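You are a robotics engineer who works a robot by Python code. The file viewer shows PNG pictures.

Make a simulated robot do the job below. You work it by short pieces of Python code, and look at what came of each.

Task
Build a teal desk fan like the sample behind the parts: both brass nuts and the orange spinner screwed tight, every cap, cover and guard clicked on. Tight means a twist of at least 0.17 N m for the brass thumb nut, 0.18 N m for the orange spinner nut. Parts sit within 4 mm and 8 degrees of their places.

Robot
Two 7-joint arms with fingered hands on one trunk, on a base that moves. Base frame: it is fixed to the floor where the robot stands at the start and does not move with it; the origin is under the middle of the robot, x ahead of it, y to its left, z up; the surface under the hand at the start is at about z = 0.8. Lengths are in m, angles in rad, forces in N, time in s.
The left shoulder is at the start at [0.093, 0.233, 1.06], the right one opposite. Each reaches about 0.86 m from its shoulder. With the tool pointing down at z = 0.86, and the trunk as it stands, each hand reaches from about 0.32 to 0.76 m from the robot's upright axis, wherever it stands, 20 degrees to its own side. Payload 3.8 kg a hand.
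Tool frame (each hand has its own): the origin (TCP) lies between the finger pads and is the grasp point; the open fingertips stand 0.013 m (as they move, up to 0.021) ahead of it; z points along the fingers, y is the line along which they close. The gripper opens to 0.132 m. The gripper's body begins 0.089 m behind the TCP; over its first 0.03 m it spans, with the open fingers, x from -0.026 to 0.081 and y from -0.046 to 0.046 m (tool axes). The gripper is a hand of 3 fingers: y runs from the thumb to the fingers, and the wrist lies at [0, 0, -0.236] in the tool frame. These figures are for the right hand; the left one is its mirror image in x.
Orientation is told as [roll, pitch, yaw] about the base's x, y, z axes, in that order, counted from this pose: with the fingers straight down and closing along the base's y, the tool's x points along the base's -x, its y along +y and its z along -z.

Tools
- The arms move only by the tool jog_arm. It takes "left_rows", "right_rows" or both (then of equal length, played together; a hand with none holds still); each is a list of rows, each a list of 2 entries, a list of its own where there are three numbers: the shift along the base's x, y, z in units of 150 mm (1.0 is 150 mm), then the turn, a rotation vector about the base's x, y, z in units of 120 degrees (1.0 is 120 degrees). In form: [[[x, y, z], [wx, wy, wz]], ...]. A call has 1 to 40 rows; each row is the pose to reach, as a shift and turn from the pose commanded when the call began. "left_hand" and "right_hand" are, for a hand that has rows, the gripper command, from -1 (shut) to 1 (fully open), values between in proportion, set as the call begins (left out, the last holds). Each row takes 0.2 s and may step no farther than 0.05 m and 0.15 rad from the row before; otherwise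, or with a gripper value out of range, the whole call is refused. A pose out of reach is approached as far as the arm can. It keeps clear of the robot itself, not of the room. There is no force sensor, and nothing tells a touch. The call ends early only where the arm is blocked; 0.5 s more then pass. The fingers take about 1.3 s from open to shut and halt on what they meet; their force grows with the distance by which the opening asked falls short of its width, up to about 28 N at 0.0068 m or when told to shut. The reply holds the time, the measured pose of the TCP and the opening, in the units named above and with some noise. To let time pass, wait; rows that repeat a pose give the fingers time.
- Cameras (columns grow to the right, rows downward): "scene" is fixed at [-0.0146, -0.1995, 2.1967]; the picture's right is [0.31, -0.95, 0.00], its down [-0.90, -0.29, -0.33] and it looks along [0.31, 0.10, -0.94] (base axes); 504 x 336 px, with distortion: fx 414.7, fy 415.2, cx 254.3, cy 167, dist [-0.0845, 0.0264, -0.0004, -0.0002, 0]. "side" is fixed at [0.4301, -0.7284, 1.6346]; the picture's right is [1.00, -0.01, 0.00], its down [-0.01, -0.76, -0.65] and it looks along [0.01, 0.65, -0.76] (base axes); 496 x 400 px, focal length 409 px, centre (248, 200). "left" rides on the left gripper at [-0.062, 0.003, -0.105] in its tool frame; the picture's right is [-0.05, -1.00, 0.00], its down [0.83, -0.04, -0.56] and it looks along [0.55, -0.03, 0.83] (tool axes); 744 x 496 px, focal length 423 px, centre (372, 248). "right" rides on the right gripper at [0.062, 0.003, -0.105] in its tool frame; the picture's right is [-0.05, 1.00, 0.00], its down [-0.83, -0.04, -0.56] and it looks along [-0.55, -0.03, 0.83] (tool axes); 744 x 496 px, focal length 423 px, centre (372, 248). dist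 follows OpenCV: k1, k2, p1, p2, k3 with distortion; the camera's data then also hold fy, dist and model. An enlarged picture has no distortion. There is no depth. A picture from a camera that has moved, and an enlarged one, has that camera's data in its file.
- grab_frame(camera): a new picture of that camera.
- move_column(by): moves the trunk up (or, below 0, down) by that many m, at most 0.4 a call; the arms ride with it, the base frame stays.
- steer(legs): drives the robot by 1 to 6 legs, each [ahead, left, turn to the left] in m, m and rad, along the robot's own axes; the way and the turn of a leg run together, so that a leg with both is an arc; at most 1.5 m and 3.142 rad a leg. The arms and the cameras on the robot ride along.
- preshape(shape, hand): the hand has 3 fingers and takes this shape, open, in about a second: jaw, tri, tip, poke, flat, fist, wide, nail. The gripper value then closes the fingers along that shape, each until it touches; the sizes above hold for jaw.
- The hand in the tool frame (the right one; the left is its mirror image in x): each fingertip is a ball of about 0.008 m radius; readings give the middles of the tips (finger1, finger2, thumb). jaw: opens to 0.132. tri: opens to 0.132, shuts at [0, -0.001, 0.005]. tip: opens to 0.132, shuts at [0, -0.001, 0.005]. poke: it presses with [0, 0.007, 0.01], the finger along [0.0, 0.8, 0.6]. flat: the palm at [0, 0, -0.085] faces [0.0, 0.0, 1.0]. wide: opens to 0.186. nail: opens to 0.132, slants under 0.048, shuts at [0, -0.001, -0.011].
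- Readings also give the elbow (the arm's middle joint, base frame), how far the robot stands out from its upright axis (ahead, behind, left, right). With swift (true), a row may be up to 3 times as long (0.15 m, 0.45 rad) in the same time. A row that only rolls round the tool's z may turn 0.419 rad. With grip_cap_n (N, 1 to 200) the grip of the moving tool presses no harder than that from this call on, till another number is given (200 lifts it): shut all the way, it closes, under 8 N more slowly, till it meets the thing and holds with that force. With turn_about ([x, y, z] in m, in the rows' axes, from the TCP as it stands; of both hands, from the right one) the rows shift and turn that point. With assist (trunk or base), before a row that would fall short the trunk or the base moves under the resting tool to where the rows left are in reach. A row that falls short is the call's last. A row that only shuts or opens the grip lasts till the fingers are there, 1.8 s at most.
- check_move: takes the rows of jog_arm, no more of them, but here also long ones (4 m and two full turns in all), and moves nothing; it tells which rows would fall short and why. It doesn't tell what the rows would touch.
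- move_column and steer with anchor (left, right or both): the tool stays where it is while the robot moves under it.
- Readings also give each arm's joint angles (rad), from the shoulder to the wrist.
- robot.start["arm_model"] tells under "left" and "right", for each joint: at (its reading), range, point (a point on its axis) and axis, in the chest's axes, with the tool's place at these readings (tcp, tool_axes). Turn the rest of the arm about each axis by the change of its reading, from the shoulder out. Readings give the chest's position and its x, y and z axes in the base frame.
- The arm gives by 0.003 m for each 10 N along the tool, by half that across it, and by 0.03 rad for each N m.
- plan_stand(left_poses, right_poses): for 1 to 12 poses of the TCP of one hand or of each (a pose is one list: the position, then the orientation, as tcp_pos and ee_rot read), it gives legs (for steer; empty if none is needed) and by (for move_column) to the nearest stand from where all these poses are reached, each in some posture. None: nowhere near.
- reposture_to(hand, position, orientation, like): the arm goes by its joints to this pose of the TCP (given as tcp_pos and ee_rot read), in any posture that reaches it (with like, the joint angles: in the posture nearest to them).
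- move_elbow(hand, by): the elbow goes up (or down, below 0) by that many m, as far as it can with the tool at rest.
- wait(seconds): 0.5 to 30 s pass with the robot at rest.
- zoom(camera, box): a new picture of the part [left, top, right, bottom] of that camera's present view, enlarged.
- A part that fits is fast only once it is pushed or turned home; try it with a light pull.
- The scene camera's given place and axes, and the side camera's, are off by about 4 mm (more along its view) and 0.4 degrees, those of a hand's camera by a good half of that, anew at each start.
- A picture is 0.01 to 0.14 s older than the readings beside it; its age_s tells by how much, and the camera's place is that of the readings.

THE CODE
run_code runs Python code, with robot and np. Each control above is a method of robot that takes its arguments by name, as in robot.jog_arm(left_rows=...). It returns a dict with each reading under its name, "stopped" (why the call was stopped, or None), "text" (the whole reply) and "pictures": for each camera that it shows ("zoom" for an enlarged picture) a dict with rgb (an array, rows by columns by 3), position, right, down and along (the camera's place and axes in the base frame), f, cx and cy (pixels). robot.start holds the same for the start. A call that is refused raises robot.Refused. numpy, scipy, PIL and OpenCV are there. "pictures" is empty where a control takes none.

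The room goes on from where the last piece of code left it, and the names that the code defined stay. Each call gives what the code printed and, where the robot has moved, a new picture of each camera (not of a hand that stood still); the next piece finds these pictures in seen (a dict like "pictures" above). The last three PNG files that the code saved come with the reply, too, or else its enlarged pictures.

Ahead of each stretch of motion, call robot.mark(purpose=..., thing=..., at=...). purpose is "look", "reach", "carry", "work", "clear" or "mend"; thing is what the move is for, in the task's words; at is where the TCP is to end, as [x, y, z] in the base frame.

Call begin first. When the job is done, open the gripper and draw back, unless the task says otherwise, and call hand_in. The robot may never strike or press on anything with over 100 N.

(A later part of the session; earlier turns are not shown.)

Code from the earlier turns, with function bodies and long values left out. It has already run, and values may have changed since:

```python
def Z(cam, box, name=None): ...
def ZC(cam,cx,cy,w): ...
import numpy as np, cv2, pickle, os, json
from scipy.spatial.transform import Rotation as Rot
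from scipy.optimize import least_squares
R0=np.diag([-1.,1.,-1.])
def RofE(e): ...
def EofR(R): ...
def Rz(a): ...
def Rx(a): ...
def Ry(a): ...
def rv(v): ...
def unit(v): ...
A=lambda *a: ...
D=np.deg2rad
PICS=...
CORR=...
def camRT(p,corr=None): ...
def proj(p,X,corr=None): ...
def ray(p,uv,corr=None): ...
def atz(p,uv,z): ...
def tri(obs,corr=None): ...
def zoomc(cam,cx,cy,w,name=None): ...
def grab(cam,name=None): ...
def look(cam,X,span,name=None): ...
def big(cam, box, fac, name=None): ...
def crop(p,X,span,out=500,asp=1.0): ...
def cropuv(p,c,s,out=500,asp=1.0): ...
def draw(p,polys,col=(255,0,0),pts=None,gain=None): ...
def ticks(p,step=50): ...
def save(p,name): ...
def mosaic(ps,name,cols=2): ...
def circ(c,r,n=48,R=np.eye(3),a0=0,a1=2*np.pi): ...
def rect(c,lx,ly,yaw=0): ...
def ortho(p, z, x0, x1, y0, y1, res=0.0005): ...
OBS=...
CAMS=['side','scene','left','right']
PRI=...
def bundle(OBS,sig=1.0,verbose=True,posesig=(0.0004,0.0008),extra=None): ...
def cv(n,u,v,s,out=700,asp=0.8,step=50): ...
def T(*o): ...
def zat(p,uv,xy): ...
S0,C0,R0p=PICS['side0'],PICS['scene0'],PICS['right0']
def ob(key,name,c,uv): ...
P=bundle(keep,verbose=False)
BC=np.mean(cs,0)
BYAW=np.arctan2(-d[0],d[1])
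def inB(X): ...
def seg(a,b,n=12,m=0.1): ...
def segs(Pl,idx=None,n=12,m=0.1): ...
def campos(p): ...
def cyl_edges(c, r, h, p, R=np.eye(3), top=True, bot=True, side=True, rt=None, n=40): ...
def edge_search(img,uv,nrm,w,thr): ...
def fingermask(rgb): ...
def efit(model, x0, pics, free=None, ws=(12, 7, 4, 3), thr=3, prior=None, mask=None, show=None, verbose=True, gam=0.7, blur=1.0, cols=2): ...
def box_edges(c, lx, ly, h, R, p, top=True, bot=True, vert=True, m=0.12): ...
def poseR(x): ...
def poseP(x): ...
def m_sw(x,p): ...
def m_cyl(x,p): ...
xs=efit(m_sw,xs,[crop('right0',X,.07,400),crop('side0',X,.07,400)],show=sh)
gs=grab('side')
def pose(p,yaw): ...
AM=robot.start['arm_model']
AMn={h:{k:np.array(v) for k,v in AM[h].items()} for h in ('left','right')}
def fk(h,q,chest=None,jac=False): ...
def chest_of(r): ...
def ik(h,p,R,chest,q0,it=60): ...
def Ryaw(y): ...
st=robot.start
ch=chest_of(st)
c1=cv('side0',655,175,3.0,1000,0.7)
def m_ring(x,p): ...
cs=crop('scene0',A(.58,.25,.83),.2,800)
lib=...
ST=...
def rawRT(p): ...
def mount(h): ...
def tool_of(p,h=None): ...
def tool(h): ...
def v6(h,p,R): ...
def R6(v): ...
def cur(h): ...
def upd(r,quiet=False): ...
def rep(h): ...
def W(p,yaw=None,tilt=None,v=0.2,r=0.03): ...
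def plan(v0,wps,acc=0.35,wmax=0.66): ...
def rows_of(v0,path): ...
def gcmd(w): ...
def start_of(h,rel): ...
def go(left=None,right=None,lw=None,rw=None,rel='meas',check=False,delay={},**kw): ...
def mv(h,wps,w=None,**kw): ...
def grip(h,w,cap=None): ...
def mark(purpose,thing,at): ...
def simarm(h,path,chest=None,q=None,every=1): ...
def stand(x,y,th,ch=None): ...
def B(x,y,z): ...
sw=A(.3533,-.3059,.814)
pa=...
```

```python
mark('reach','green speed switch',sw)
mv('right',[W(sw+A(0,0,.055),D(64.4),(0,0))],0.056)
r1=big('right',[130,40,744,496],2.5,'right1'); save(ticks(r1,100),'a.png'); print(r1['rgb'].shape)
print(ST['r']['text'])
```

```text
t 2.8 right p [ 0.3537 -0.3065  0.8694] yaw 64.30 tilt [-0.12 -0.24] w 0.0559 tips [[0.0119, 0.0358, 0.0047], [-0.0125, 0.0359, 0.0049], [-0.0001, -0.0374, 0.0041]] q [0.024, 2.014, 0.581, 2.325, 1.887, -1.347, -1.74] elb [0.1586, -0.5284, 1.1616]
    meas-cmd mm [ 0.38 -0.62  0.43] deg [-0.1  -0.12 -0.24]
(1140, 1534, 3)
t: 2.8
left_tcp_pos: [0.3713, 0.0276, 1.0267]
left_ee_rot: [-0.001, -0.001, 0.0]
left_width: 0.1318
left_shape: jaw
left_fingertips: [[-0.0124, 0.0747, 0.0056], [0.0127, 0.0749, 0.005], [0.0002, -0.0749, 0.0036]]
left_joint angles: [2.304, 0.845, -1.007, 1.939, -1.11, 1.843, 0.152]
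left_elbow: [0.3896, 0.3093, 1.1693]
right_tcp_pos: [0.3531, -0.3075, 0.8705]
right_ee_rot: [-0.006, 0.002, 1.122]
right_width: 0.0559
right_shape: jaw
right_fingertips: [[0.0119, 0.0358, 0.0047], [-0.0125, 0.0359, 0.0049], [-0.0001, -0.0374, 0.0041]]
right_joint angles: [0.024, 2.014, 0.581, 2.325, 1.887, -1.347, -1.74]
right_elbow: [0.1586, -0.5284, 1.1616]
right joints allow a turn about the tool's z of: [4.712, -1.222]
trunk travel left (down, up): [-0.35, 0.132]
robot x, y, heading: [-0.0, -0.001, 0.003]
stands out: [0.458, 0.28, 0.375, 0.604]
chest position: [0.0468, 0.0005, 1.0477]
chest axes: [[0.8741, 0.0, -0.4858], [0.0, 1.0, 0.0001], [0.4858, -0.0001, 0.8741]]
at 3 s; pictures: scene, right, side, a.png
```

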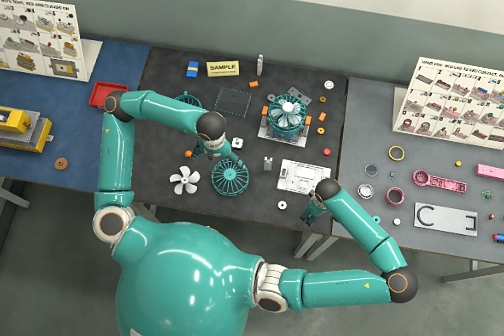

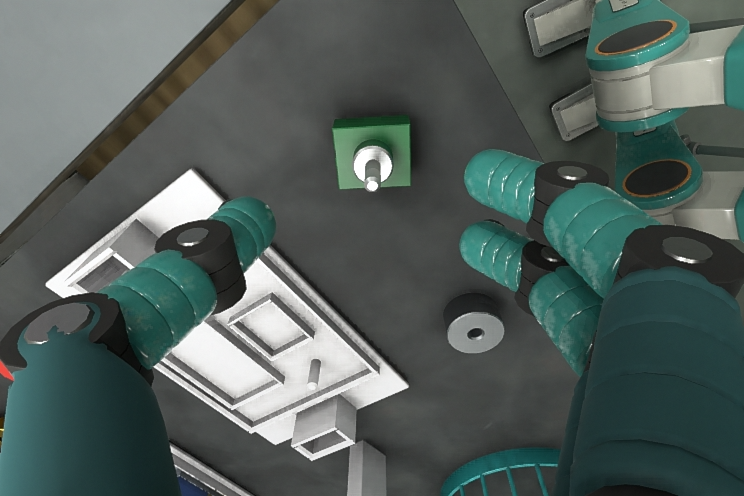

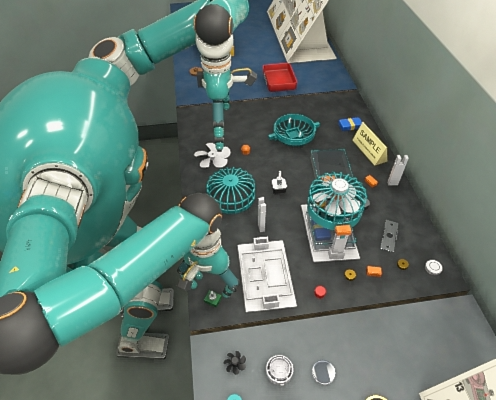

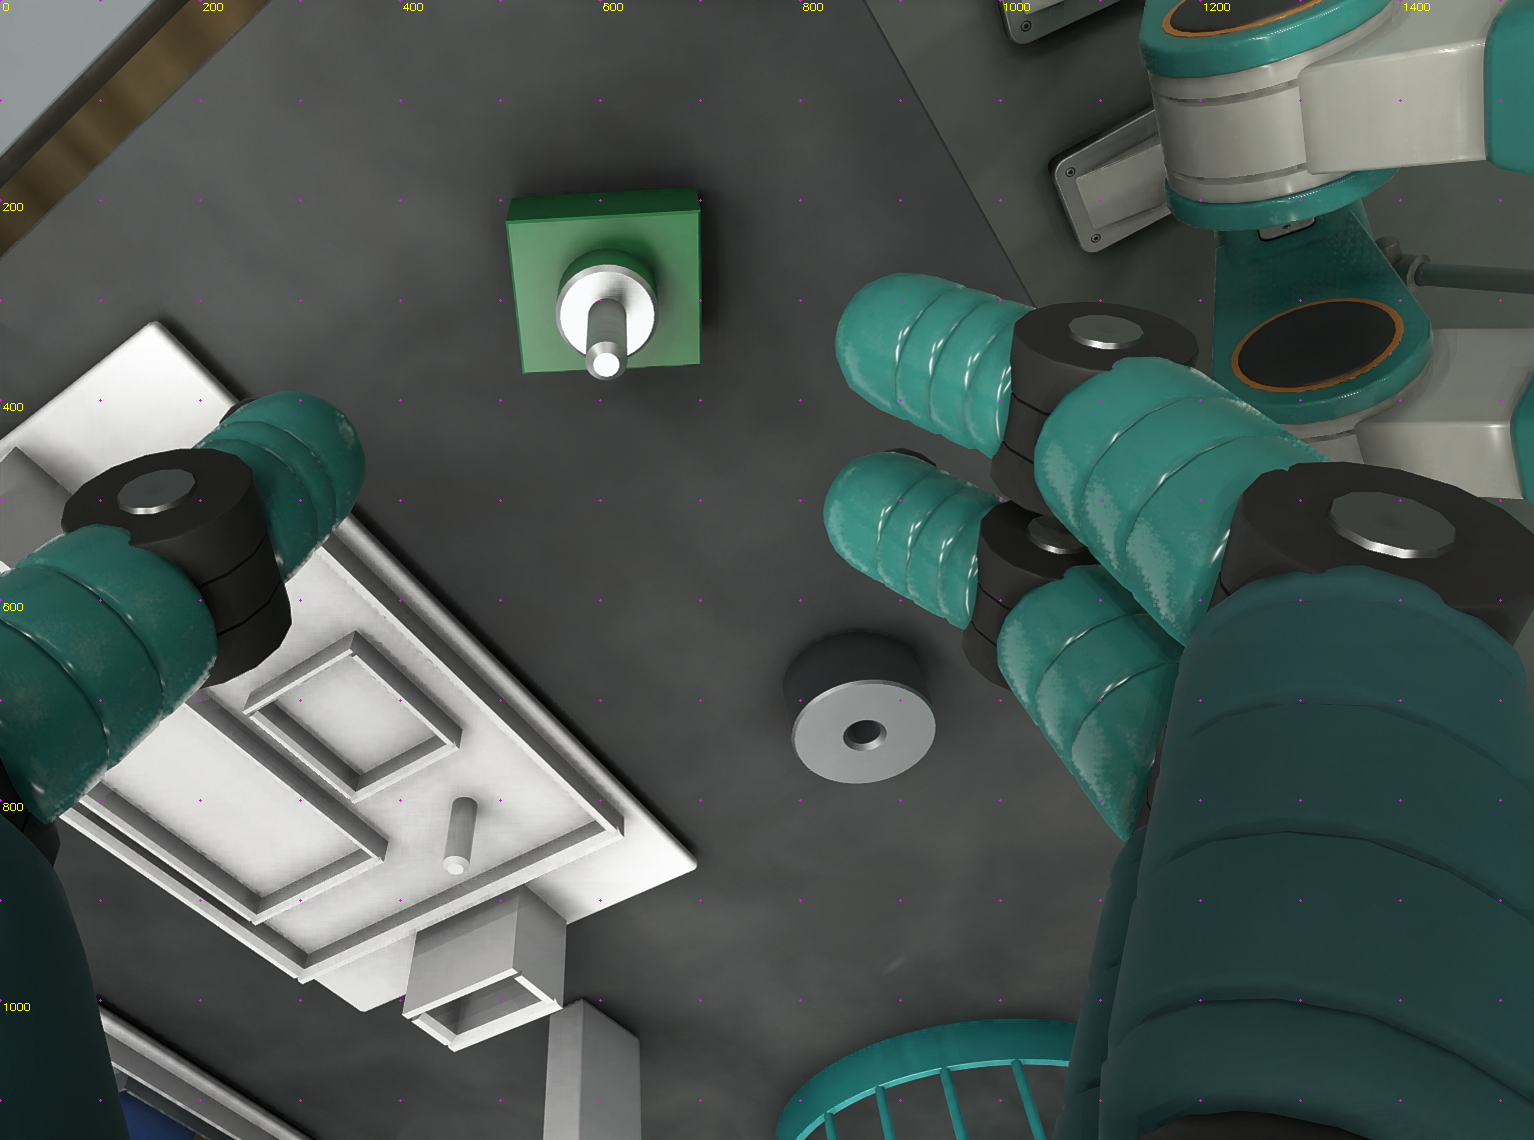

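```python
r1=PICS['right1']
for k,uv in {'sw':(606,364),'w1':(864,735),'pegP':(456,867),'sb_mm':(353,653),'sb_mp':(459,747),'sb_pm':(244,713),'sb_pp':(353,801),'bb_mp':(385,860),'bb_pp':(255,923),'rim_mp':(622,835),'rim_pp':(302,982)}.items(): OBS[k]['right1']=uv
def bun(show=None,**kw):
    global P
    P=bundle({k:v for k,v in OBS.items() if not k.endswith('_x')},verbose=False,**kw); print({k:np.round(v*1000,1).tolist() for k,v in CORR.items()})
    for k in P:
        if show and show in OBS[k]: print(k,P[k],{n:np.round(proj(PICS[n],P[k])-uv,1).tolist() for n,uv in OBS[k].items()})
bun('right1')
def intool(p,uv,x):
    tp,R=tool_of(p); t,d=ray(p,uv); t=R.T@(t-tp); d=R.T@d; return t+d*(x-t[0])/d[0]
print('f1 distal joint',intool(r1,(1106,332),0.022),'mid',intool(r1,(1392,524),0.023),'thumb distal',intool(r1,(156,490),0.010))
g=grab('right'); print('thumb mid',intool(g,(58,322),0.011))
print('tip f1',intool(r1,(905,340),0.012),'f2',intool(r1,(880,505),-0.012),'th',intool(r1,(300,455),0))
g0=dict(robot.start['pictures']['right'],cam='right')
print('open: f1 distal',intool(g0,(674,175),0.022),'mid',intool(g0,(722,256),0.023),'thumb',intool(g0,(82,242),0.010),intool(g0,(52,323),0.011))
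for p_,R_,c in ST['pairs']['right']+ST['pairs']['left']:
    Rc,tc=rawRT(c); print(R_.T@(tc-p_), Rot.from_matrix(R_.T@Rc).as_rotvec())
```

```text
{'side': [-0.3, -1.5, -1.5, -3.1, -2.6, 1.6], 'scene': [4.1, -0.8, -2.5, 4.4, 5.3, -7.3], 'left': [-2.0, -0.5, -2.9, -0.3, -6.1, -4.3], 'right': [1.4, -1.6, 0.7, -4.4, -4.8, 0.4]}
pegP [ 0.4461 -0.2063  0.8214] {'side0': [-0.1, 1.0], 'scene0': [0.2, -0.8], 'right0': [0.2, -0.4], 'right1': [-0.1, 0.4]}
w1 [ 0.353  -0.1953  0.815 ] {'side0': [0.1, 0.4], 'scene0': [0.2, 0.4], 'right0': [0.1, 0.3], 'left0': [-0.1, -0.0], 'right1': [0.2, 0.0]}
sw [ 0.3542 -0.304   0.8366] {'side0': [0.5, 0.3], 'right0': [-0.5, -0.1], 'right1': [0.3, 0.4]}
rim_mp [ 0.4154 -0.1851  0.8091] {'side0': [0.7, -1.5], 'right0': [-0.8, -0.1], 'right1': [0.6, 0.1]}
rim_pp [ 0.5178 -0.1737  0.8093] {'side0': [0.0, -2.0], 'right0': [-0.8, 0.5], 'right1': [0.7, -0.2]}
sb_mp [ 0.433  -0.2278  0.8094] {'side0': [0.2, -0.2], 'right0': [-0.2, -0.6], 'right1': [-0.3, 0.4]}
sb_pp [ 0.4638 -0.2244  0.8093] {'side0': [0.7, -0.5], 'right0': [-1.3, -0.3], 'right1': [0.6, 0.6]}
sb_pm [ 0.4671 -0.2587  0.8099] {'side0': [-0.6, 0.1], 'right0': [1.1, 0.5], 'right1': [-0.4, -1.0]}
sb_mm [ 0.4363 -0.2621  0.8105] {'side0': [-1.1, -0.5], 'right0': [2.9, 0.1], 'right1': [-1.9, -2.1]}
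bb_mp [ 0.4697 -0.2043  0.8093] {'side0': [-0.1, -0.9], 'right0': [0.0, -0.8], 'right1': [-1.1, 0.1]}
bb_pp [ 0.5127 -0.1995  0.8093] {'side0': [0.1, -1.1], 'right0': [-0.6, 0.1], 'right1': [0.3, 0.0]}
f1 distal joint [ 0.022   0.0462 -0.0165] mid [ 0.023   0.0514 -0.0483] thumb distal [ 0.01   -0.0423 -0.0163]
thumb mid [ 0.011  -0.0563 -0.0462]
tip f1 [0.012  0.0347 0.0052] f2 [-0.012   0.0348  0.0085] th [ 0.     -0.036   0.0068]
open: f1 distal [ 0.022   0.0661 -0.0199] mid [ 0.023   0.0554 -0.0503] thumb [ 0.01   -0.0695 -0.0168] [ 0.011  -0.0573 -0.0465]
[ 0.0603  0.0039 -0.1047] [-0.4521 -0.4766  1.5717]
[ 0.0609  0.003  -0.1033] [-0.4556 -0.4776  1.5702]
[-0.0627  0.0036 -0.1039] [-0.4523  0.4774 -1.5698]
[-0.0627  0.0035 -0.1039] [-0.4523  0.477  -1.5697]
at 3 s; pictures: none, as the robot has not moved
```

```python
def tipsW(h):
    tp,R=tool(h); return tp+np.array(ST['r'][h+'_fingertips'])@R.T
def sph(c,r,p,d,half=1.2,n=24):
    v=unit(campos(p)-c); L=np.linalg.norm(campos(p)-c); e1=unit(d-v*(d@v)); e2=np.cross(v,e1); a=np.linspace(-half,half,n)
    rr=r*np.sqrt(1-(r/L)**2); return c+v*r*r/L+rr*(np.cos(a)[:,None]*e1+np.sin(a)[:,None]*e2)
tp,Rt=tool('right'); tw=tipsW('right'); sh=[]
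for i,dirv in enumerate([A(0,-.42,.9),A(0,-.42,.9),A(0,.25,.97)]):
    p=look('right',tw[i],0.05); 
    f=lambda x,p: [sph(tw[i]+Rt@A(0,x['dy'],x['dz']),x['r'],p,Rt@dirv,1.5)]
    efit(f,dict(dy=0,dz=0,r=.008),[p],show=sh,ws=(30,20,12,7,4))
    sh[-1]=draw(sh[-1],[sph(tw[i],0.008,p,Rt@dirv,3.14,50)],(0,0,255))
mosaic(sh,'a.png',2)
```

```text
{'dy': -0.00117, 'dz': 0.00021, 'r': 0.0075} med res 0.37 px, inl 0.88 n 24 sd [0.05 0.09 0.05]
{'dy': -0.00044, 'dz': 0.0023, 'r': 0.00774} med res 0.42 px, inl 0.88 n 24 sd [0.06 0.09 0.05]
{'dy': 0.00082, 'dz': 0.00058, 'r': 0.00865} med res 1.06 px, inl 0.74 n 23 sd [0.06 0.17 0.07]
at 3 s; pictures: a.png
```

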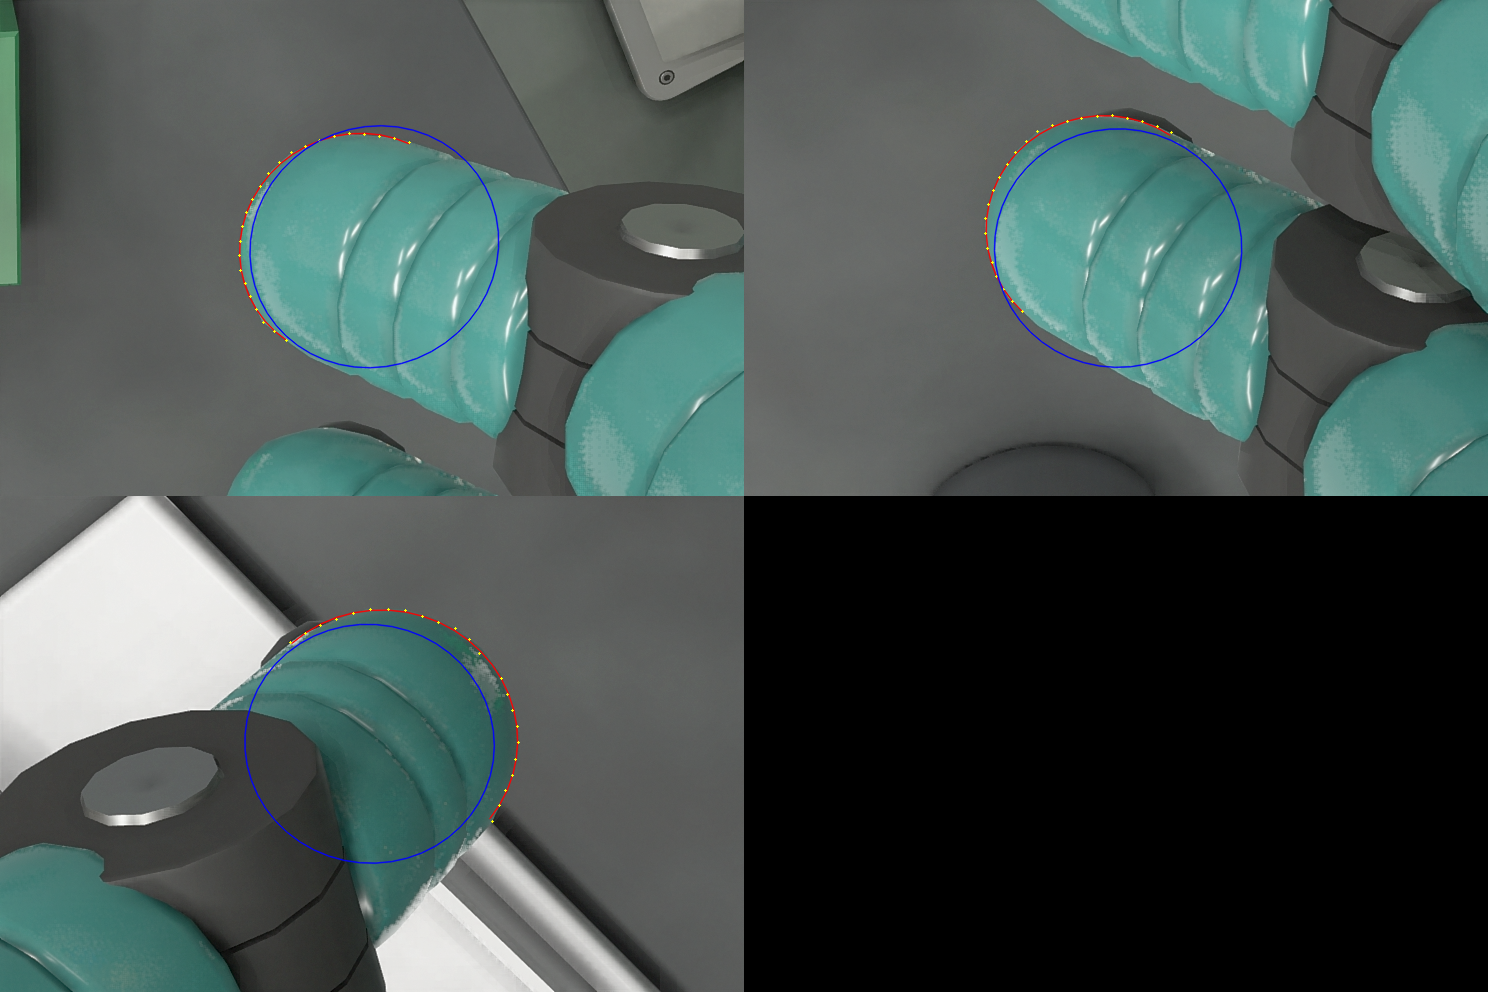

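```python
X=A(.354,-.304,.812); sh=[]
xs=efit(m_sw,xs,[crop('right1',X,.07,500),crop('right0',X,.07,500),crop('side0',X,.07,500)],show=sh,ws=(20,12,7,4,3)); mosaic(sh,'a.png',3)
sw=A(xs['x'],xs['y'],0.815)
mark('reach','green speed switch',sw)
mv('right',[W(sw+A(0,0,.028),xs['yaw'],(0,0))],0.046)
r2=big('right',[130,40,744,496],2.5,'right2'); save(ticks(r2,100),'b.png')
```

```text
Traceback (most recent call last):
  File "code23", line 3, in <module>
    xs=efit(m_sw,xs,[crop('right1',X,.07,500),crop('right0',X,.07,500),crop('side0',X,.07,500)],show=sh,ws=(20,12,7,4,3)); mosaic(sh,'a.png',3)
ValueError: operands could not be broadcast together with shapes (90,2) (72,2)
at 3 s; pictures: none, as the robot has not moved
```

```python
lib=open('lib3.py').read()
lib=lib.replace("def box_edges(c,lx,ly,h,R,p,top=True,bot=True,vert=True,m=0.12):","def box_edges(c,lx,ly,h,R,p,top=True,bot=True,vert=True,m=0.12,key='b'):")
lib=lib.replace("vis=[N[i]@(cp-Tp[i])>0 for i in range(4)]","vis=p.setdefault('_vis',{}).setdefault(key,[N[i]@unit(cp-Tp[i])>0.06 for i in range(4)])")
lib=lib.replace("            L=[proj(p,Q) for Q in model(x,p)]","            p['_vis']={}; L=[proj(p,Q) for Q in model(x,p)]")
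open('lib3.py','w').write(lib); exec(lib)
X=A(.354,-.304,.812); sh=[]
xs=efit(m_sw,xs,[crop('right1',X,.07,500),crop('right0',X,.07,500),crop('side0',X,.07,500)],show=sh,ws=(20,12,7,4,3)); mosaic(sh,'a.png',3)
assert abs(xs['x']-.354)<.002 and abs(xs['y']+.304)<.002
sw=A(xs['x'],xs['y'],0.815)
mark('reach','green speed switch',sw)
mv('right',[W(sw+A(0,0,.028),xs['yaw'],(0,0))],0.046)
r2=big('right',[130,40,744,496],2.5,'right2'); save(ticks(r2,100),'b.png')
```

```text
{'x': 0.35401, 'y': -0.30413, 'z': 0.81165, 'yaw': -0.44532, 'lx': 0.02983, 'ly': 0.02594, 'h': 0.01143} med res 0.47 px, inl 0.92 n 244 sd [0.03 0.03 0.09 1.83 0.04 0.05 0.14]
t 6.3 right p [ 0.3524 -0.3042  0.8424] yaw -25.29 tilt [ 0.17 -0.05] w 0.0457 tips [[0.0123, 0.0307, 0.0052], [-0.0121, 0.0306, 0.0053], [-0.0005, -0.0328, 0.0041]] q [-0.049, 2.058, 0.539, 2.335, 1.834, -1.232, -0.168] elb [0.1695, -0.5206, 1.1702]
    meas-cmd mm [-1.62 -0.05 -0.55] deg [ 0.23  0.17 -0.05]
at 6 s; pictures: scene, right, side, a.png, b.png
```

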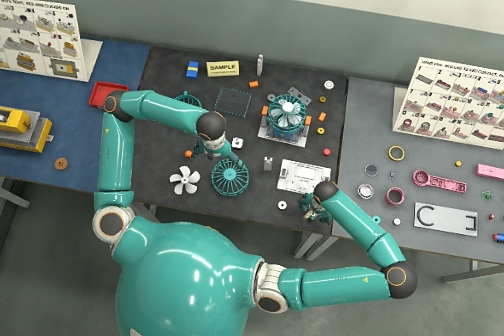

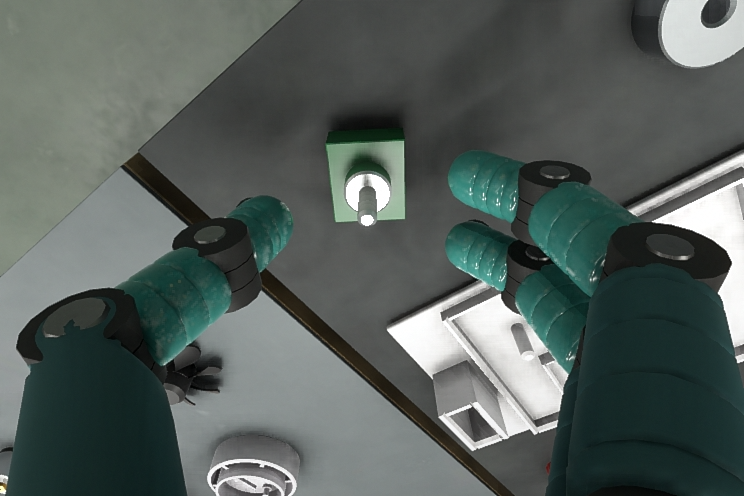

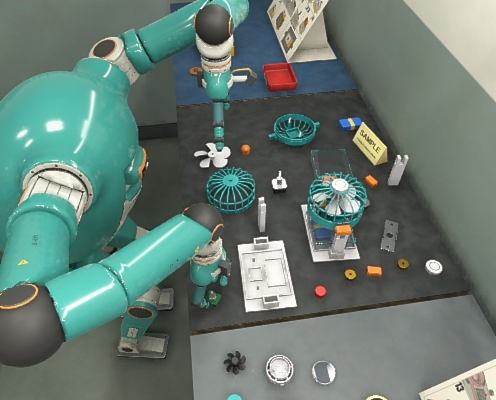

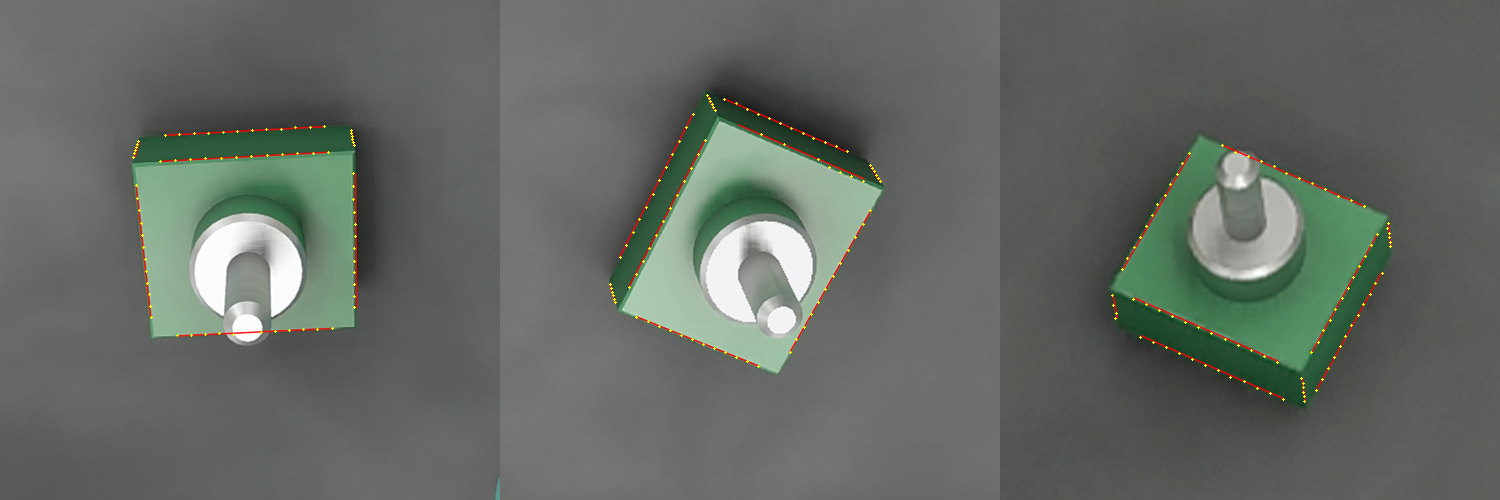

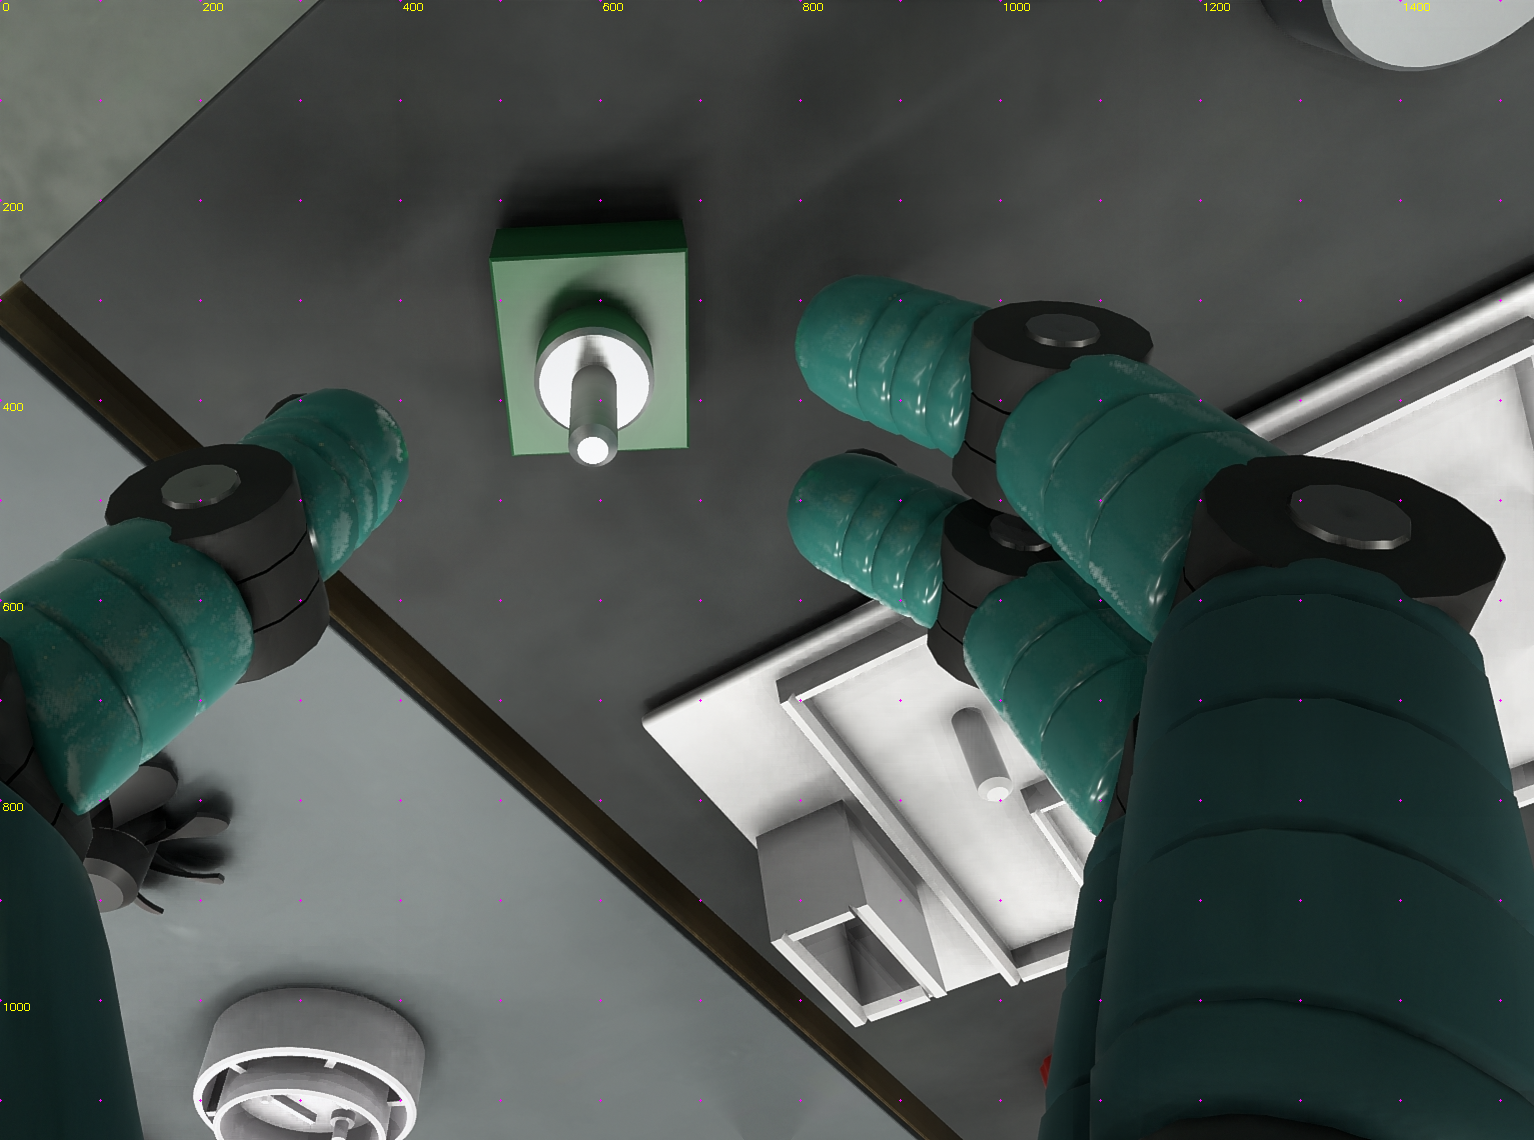

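```python
for k,uv in {'sw':(593,450),'pegM':(997,794),'rim_mm':(780,702),'rim_pm':(1016,985),'sk_mm':(772,942),'sk_mp':(869,904),'sk_pp':(946,992),'sk_pm':(857,1027),'skb_mm':(757,837),'sb_mm':(1031,813)}.items(): OBS[k]['right2']=uv
bun('right2')
for l in ST['log']: print(l['right_tcp_pos'],l['right_ee_rot'],fk('right',l['right_joint angles'],chest_of(l))[0])
for p_,R_,c in ST['pairs']['right']:
    Rc,tc=rawRT(c); print(R_.T@(tc-p_), Rot.from_matrix(R_.T@Rc).as_rotvec(), tool_of(c,'right')[0], EofR(tool_of(c,'right')[1]))
```

```text
{'side': [0.0, -3.0, 2.1, -5.4, -3.4, 7.9], 'scene': [5.3, -4.9, 3.2, 0.9, 4.8, -3.9], 'left': [-0.9, -1.0, -1.7, -0.5, -8.1, -1.1], 'right': [3.5, -0.4, 0.6, 2.4, -10.0, 0.5]}
pegM [ 0.4525 -0.2802  0.8218] {'side0': [0.1, 0.5], 'scene0': [1.4, 0.2], 'right0': [-0.1, -0.8], 'right2': [0.8, 0.3]}
sw [ 0.353  -0.3036  0.8377] {'side0': [0.5, -0.1], 'right0': [-0.5, -0.6], 'right1': [-0.1, 0.7], 'right2': [-0.1, -0.1]}
rim_pm [ 0.5293 -0.2958  0.8091] {'side0': [0.3, 0.9], 'right0': [3.1, -0.3], 'right2': [-0.5, 0.4]}
rim_mm [ 0.4266 -0.3074  0.81  ] {'side0': [0.0, 1.8], 'right0': [0.2, -1.6], 'right2': [0.5, 1.0]}
sb_mm [ 0.4285 -0.2672  0.8206] {'side0': [-17.9, -1.3], 'right0': [-6.5, 0.7], 'right1': [-0.8, 0.7], 'right2': [0.2, -145.1]}
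sk_mp [ 0.4621 -0.3083  0.8276] {'side0': [0.9, -1.7], 'right0': [-0.1, -0.6], 'right2': [-0.3, 0.1]}
sk_pp [ 0.4955 -0.305   0.8269] {'side0': [0.2, -0.2], 'right0': [-0.9, -1.0], 'right2': [0.7, 0.3]}
sk_pm [ 0.4971 -0.324   0.8276] {'side0': [-0.2, 0.2], 'right0': [-0.0, 0.3], 'right2': [0.1, -0.1]}
sk_mm [ 0.4638 -0.3277  0.8279] {'side0': [0.5, -0.4], 'right0': [-0.4, -1.0], 'right2': [0.2, 0.3]}
skb_mm [ 0.4642 -0.3278  0.8037] {'side0': [0.1, -0.3], 'right0': [-0.6, -0.4], 'right2': [0.4, 0.1]}
[0.3531, -0.3075, 0.8705] [-0.006, 0.002, 1.122] [ 0.3533 -0.3053  0.8676]
[0.3536, -0.3038, 0.8426] [0.004, 0.0, -0.44] [ 0.3524 -0.3033  0.8419]
[ 0.0603  0.0039 -0.1047] [-0.4521 -0.4766  1.5717] [ 0.3037 -0.3638  1.0025] [ 0.0014  0.0009 -0.001 ]
[ 0.0609  0.003  -0.1033] [-0.4556 -0.4776  1.5702] [ 0.3537 -0.3063  0.8695] [-0.0044 -0.0001  1.1224]
[ 0.0629  0.0025 -0.1043] [-0.4513 -0.478   1.5716] [ 0.3524 -0.3042  0.8424] [ 0.0031  0.0005 -0.4414]
at 6 s; pictures: none, as the robot has not moved
```

```python
OBS['bb_mm']['right2']=OBS['sb_mm'].pop('right2')
lib=r'''
DP={} if 'DP' not in globals() else DP
def pkey(p): return (p['cam'],)+tuple(np.round(np.r_[p['position'],p['along']],4))
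_RC={}
def camRT(p,corr=None):
    k=pkey(p)
    if k not in _RC: _RC[k]=rawRT(p)[0]
    R=_RC[k]; C=CORR if corr is None else corr
    c=C[p['cam']]; d=C.get(k) if corr is not None else DP.get(k)
    if d is not None: c=c+d
    return R@rv(c[3:6]), np.asarray(p['position'])+R@c[:3]
def bundle(OBS,sig=1.0,verbose=True,extra=None):
    keys=[k for k in OBS if len(OBS[k])>1]
    pk=sorted({pkey(PICS[n]) for k in keys for n in OBS[k] if PICS[n]['cam'] in ('left','right')}); ck=CAMS+pk; n0=6*len(ck)
    X0=np.array([tri([(PICS[n],uv) for n,uv in OBS[k].items()])[0] for k in keys])
    byp={}
    for i,k in enumerate(keys):
        for n,uv in OBS[k].items(): byp.setdefault(n,([],[])); byp[n][0].append(i); byp[n][1].append(uv)
    def unpack(v): return {c:v[6*i:6*i+6] for i,c in enumerate(ck)}, v[n0:].reshape(-1,3)
    def res(v):
        c,X=unpack(v); r=[c[k]/PRI[k] for k in CAMS]+[c[k]/A(.0005,.0005,.0005,.0015,.0015,.0015) for k in pk]
        for n,(ii,uv) in byp.items():
            e=((proj(PICS[n],X[ii],c)-np.array(uv))/sig).ravel(); r.append(np.sign(e)*np.sqrt(2*4*(np.sqrt(1+e*e/4)-1)))
        if extra: r.append(extra(c,dict(zip(keys,X))))
        return np.concatenate(r)
    s=least_squares(res,np.concatenate([CORR[c] for c in CAMS]+[DP.get(k,np.zeros(6)) for k in pk]+[X0.ravel()]),x_scale=1e-3)
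    c,X=unpack(s.x)
    for k in CAMS: CORR[k]=c[k].copy()
    for k in pk: DP[k]=c[k].copy()
    print('DP',[(k[0][0],np.round(DP[k]*1000,1).tolist()) for k in pk])
    return dict(zip(keys,X))
def frame_edges(c,R,lx,ly,t,h,ch,p,key,n=10,inner_bot=True,outer_bot=True):
    # c: floor centre of a walled frame
    S=np.array([[-1,-1,0],[1,-1,0],[1,1,0],[-1,1,0],[-1,-1,0]]); N=np.array([[0,-1,0],[1,0,0],[0,1,0],[-1,0,0]])@R.T; up=R[:,2]
    O=c+(S*A(lx/2,ly/2,0))@R.T; I=c+(S*A(lx/2-t,ly/2-t,0))@R.T; cp=campos(p)
    vis=p.setdefault('_vis',{}).setdefault(key,[N[i]@unit(cp-(O[i]+O[i+1])/2) for i in range(4)]); o=[]
    for i in range(4):
        if vis[i]>0.1:
            o.append(seg(O[i]+up*h,O[i+1]+up*h,n,.15))
            if outer_bot: o.append(seg(O[i],O[i+1],n,.15))
        if vis[i]<-0.1:
            o.append(seg(I[i]+up*(h-ch),I[i+1]+up*(h-ch),n,.15))
            if inner_bot: o.append(seg(I[i],I[i+1],n,.15))
    return o
def m_base(x,p,parts=('rim','sb','bb','sk','peg')):
    R=poseR(x); c=poseP(x); g=lambda k: x.get(k,BD[k]); L=lambda a,b,z=0: c+R@A(a,b,z); o=[]
    if 'rim' in parts: o+=frame_edges(c,R,g('rx_'),g('ry_'),g('rt'),g('h'),g('rch'),p,'rim',24)
    if 'sb' in parts: o+=frame_edges(L(g('sx'),0),R,g('slx'),g('sly'),g('t'),g('h'),g('ch'),p,'sb',10)
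    if 'bb' in parts: o+=frame_edges(L(g('bx'),0),R,g('blx'),g('bly'),g('t'),g('h'),g('ch'),p,'bb',14)
    for s in (-1,1):
        if 'sk' in parts or ('sk',s) in parts: o+=frame_edges(L(0,s*g('ky')),R,g('klx'),g('kly'),g('kt'),g('kh'),g('kch'),p,('sk',s),8,inner_bot=False)
        if 'peg' in parts or ('peg',s) in parts: o+=cyl_edges(L(g('px'),s*g('py'),g('ph')),g('pr'),g('ph'),p,R,top=False,n=12)
    return o
def handmask(p):
    if p['cam'] not in ('left','right'): return fingermask(p['rgb'])
    h=cv2.cvtColor(p['rgb'],cv2.COLOR_RGB2HSV); m=(((h[...,0]>72)&(h[...,0]<102)&(h[...,1]>70))).astype(np.uint8)
    m=cv2.morphologyEx(m,cv2.MORPH_OPEN,np.ones((5,5))); k=int(p['f']/423*5)|1
    return cv2.dilate(m,np.ones((k,k)))>0
'''
open('lib6.py','w').write(lib); exec(lib)
bun('right2')
BD=dict(rx_=.103,ry_=.1225,rt=.003,h=.006,rch=.001,sx=-.023,slx=.0307,sly=.0345,t=.002,ch=.001,bx=.022,blx=.043,bly=.0725,ky=.0757,klx=.0337,kly=.0193,kt=.003,kh=.024,kch=.001,px=-.023,py=.037,ph=.018,pr=.003)
cs=[P['rim_'+k] for k in ['mp','pp','pm','mm']]; BC=np.mean(cs,0)
xb=dict(x=BC[0],y=BC[1],z=BC[2]-.006,yaw=BYAW,**BD); sh=[]
xb=efit(m_base,xb,[crop('right0',BC,.2,900,.7),crop('right1',BC+A(0,.02,0),.2,900,.7),crop('side0',BC,.2,630,1.0),crop('right2',BC-A(0,.05,0),.15,900,.7)],ws=(5,4,3,3),mask=handmask,show=sh,gam=1.3,thr=2,prior={k:.002 for k in BD})
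mosaic(sh,'a.png')
```

```text
DP [('l', [-0.1, 0.0, -0.0, -0.2, -0.6, -0.4]), ('r', [-0.3, -0.5, 0.1, -0.4, -1.2, -0.9]), ('r', [0.3, 0.3, 0.1, -0.0, 0.1, 0.5]), ('r', [0.1, 0.1, -0.2, 0.1, 0.6, 0.4])]
{'side': [-0.8, -2.2, 1.5, -4.1, -3.6, 2.6], 'scene': [4.3, -1.4, 1.3, 2.9, 5.1, -7.6], 'left': [-1.8, 0.2, -1.6, -1.2, -4.1, -3.0], 'right': [2.3, -1.3, 0.6, -1.8, -4.1, 0.2]}
pegM [ 0.4524 -0.28    0.8222] {'side0': [-0.1, 0.3], 'scene0': [1.2, 0.2], 'right0': [-0.0, -0.2], 'right2': [0.5, 0.0]}
sw [ 0.353  -0.3037  0.8373] {'side0': [0.6, 0.2], 'right0': [-0.6, -0.1], 'right1': [0.3, 0.5], 'right2': [-0.1, -0.1]}
rim_pm [ 0.5293 -0.2953  0.8099] {'side0': [0.1, 0.9], 'right0': [2.7, 0.4], 'right2': [-1.2, 0.0]}
rim_mm [ 0.4267 -0.3072  0.8102] {'side0': [-0.0, 1.6], 'right0': [0.5, -1.0], 'right2': [0.4, 0.9]}
bb_mm [ 0.4757 -0.2766  0.8102] {'side0': [-0.2, 0.9], 'right0': [0.2, -0.1], 'right2': [0.3, 0.2]}
sk_mp [ 0.4621 -0.3081  0.828 ] {'side0': [0.7, -1.7], 'right0': [-0.1, -0.0], 'right2': [-0.6, -0.2]}
sk_pp [ 0.4954 -0.3046  0.8275] {'side0': [-0.0, -0.4], 'right0': [-0.8, -0.3], 'right2': [0.5, 0.1]}
sk_pm [ 0.4971 -0.3236  0.8282] {'side0': [-0.5, 0.1], 'right0': [0.1, 1.0], 'right2': [-0.1, -0.5]}
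sk_mm [ 0.4638 -0.3274  0.8283] {'side0': [0.2, -0.4], 'right0': [-0.3, -0.3], 'right2': [0.1, 0.1]}
skb_mm [ 0.4643 -0.3274  0.8041] {'side0': [-0.1, -0.5], 'right0': [-0.5, 0.2], 'right2': [0.2, -0.2]}
{'x': 0.47141, 'y': -0.24063, 'z': 0.80427, 'yaw': 0.10897, 'rx_': 0.10297, 'ry_': 0.12295, 'rt': 0.00303, 'h': 0.00596, 'rch': 0.00162, 'sx': -0.02303, 'slx': 0.03074, 'sly': 0.03476, 't': 0.00203, 'ch': 0.00098, 'bx': 0.02184, 'blx': 0.04292, 'bly': 0.07288, 'ky': 0.07596, 'klx': 0.03374, 'kly': 0.01977, 'kt': 0.00364, 'kh': 0.02397, 'kch': 0.0015, 'px': -0.0231, 'py': 0.03697, 'ph': 0.018, 'pr': 0.00293} med res 0.27 px, inl 0.95 n 1233 sd [0.04 0.02 0.06 0.34 0.1  0.14 0.08 0.05 0.09 0.06 0.1  0.08 0.06 0.08 0.07 0.11 0.08 0.04 0.14 0.11 0.1  0.07 0.12 0.06 0.03 2.   0.03]
at 6 s; pictures: a.png
```

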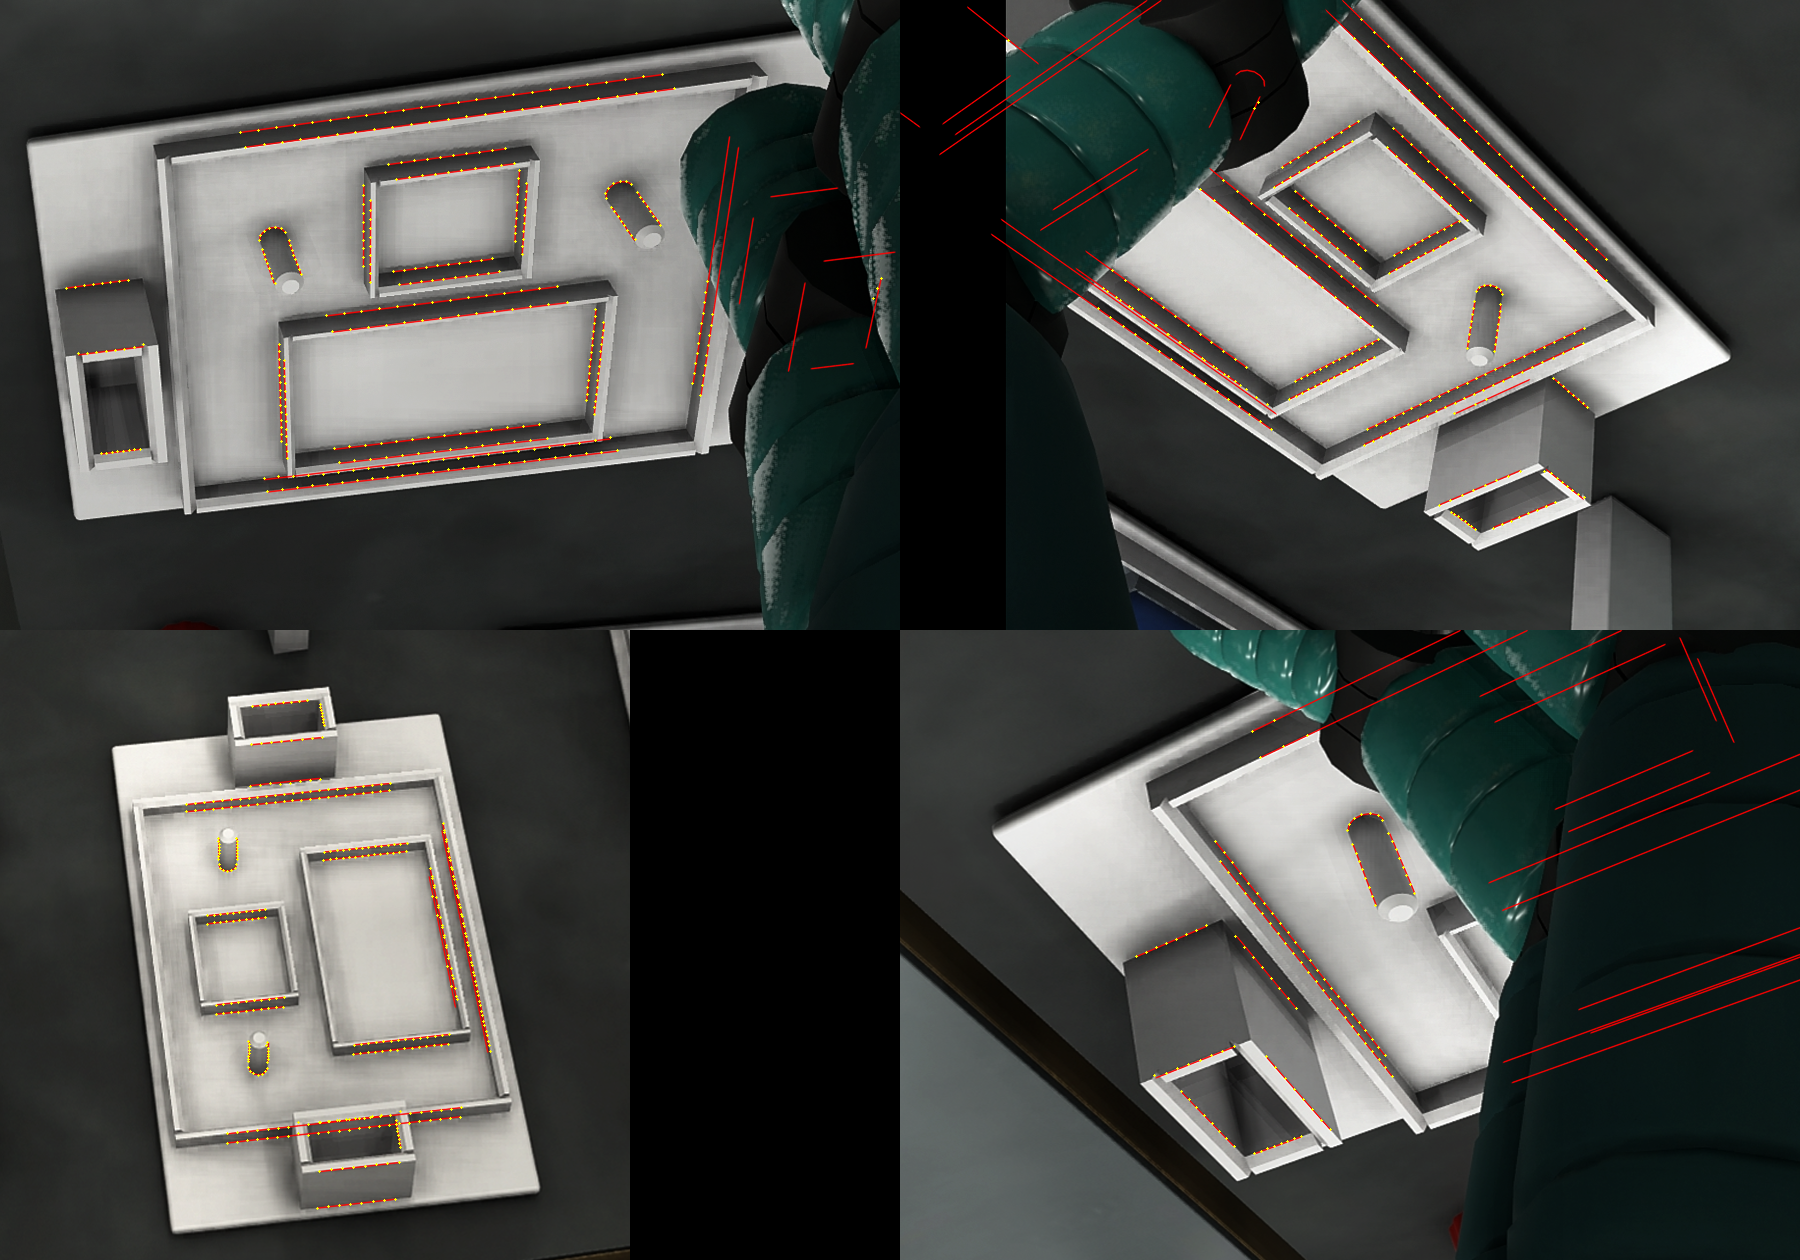

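```python
BD.update({k:xb[k] for k in BD}); BP={k:xb[k] for k in ('x','y','z','yaw')}; BC=A(xb['x'],xb['y'],xb['z']); BYAW=xb['yaw']
xs.update(lx=.030,ly=.026,h=.012)
X=A(.353,-.304,.812)
xs=efit(m_sw,xs,[crop('right2',X,.07,500),crop('right1',X,.07,500),crop('right0',X,.07,500)],free=['x','y','z','yaw'])
sw=A(xs['x'],xs['y'],xs['z']+.003)
mark('reach','green speed switch',sw)
mv('right',[W(sw,xs['yaw'],(0,0),v=.06)])
grip('right',0,cap=15)
p=zoomc('right',372,248,300); save(p,'a.png')
```

```text
{'x': 0.35323, 'y': -0.30361, 'z': 0.81136, 'yaw': -0.44367, 'lx': 0.03, 'ly': 0.026, 'h': 0.012} med res 0.71 px, inl 0.83 n 206 sd [0.04 0.03 0.09 2.23]
t 7.4 right p [ 0.3546 -0.3027  0.8152] yaw -25.71 tilt [ 0.17 -0.13] w 0.0457 tips [[0.0123, 0.0307, 0.0052], [-0.0121, 0.0306, 0.0053], [-0.0005, -0.0328, 0.0041]] q [-0.131, 2.122, 0.499, 2.334, 1.777, -1.107, -0.14] elb [0.1798, -0.5141, 1.1788]
    meas-cmd mm [1.32 0.94 0.87] deg [-0.29  0.17 -0.13]
t 9.1 right p [ 0.3548 -0.3027  0.8153] yaw -25.70 tilt [ 0.17 -0.18] w 0.0226 tips [[0.0122, 0.0187, 0.0051], [-0.0119, 0.0187, 0.0047], [0.0007, -0.0186, 0.0035]] q [-0.131, 2.122, 0.499, 2.335, 1.777, -1.107, -0.14] elb [0.1798, -0.5141, 1.1788]
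    meas-cmd mm [1.53 0.91 0.93] deg [-0.28  0.17 -0.18]
at 9 s; pictures: scene, right, side, a.png
```

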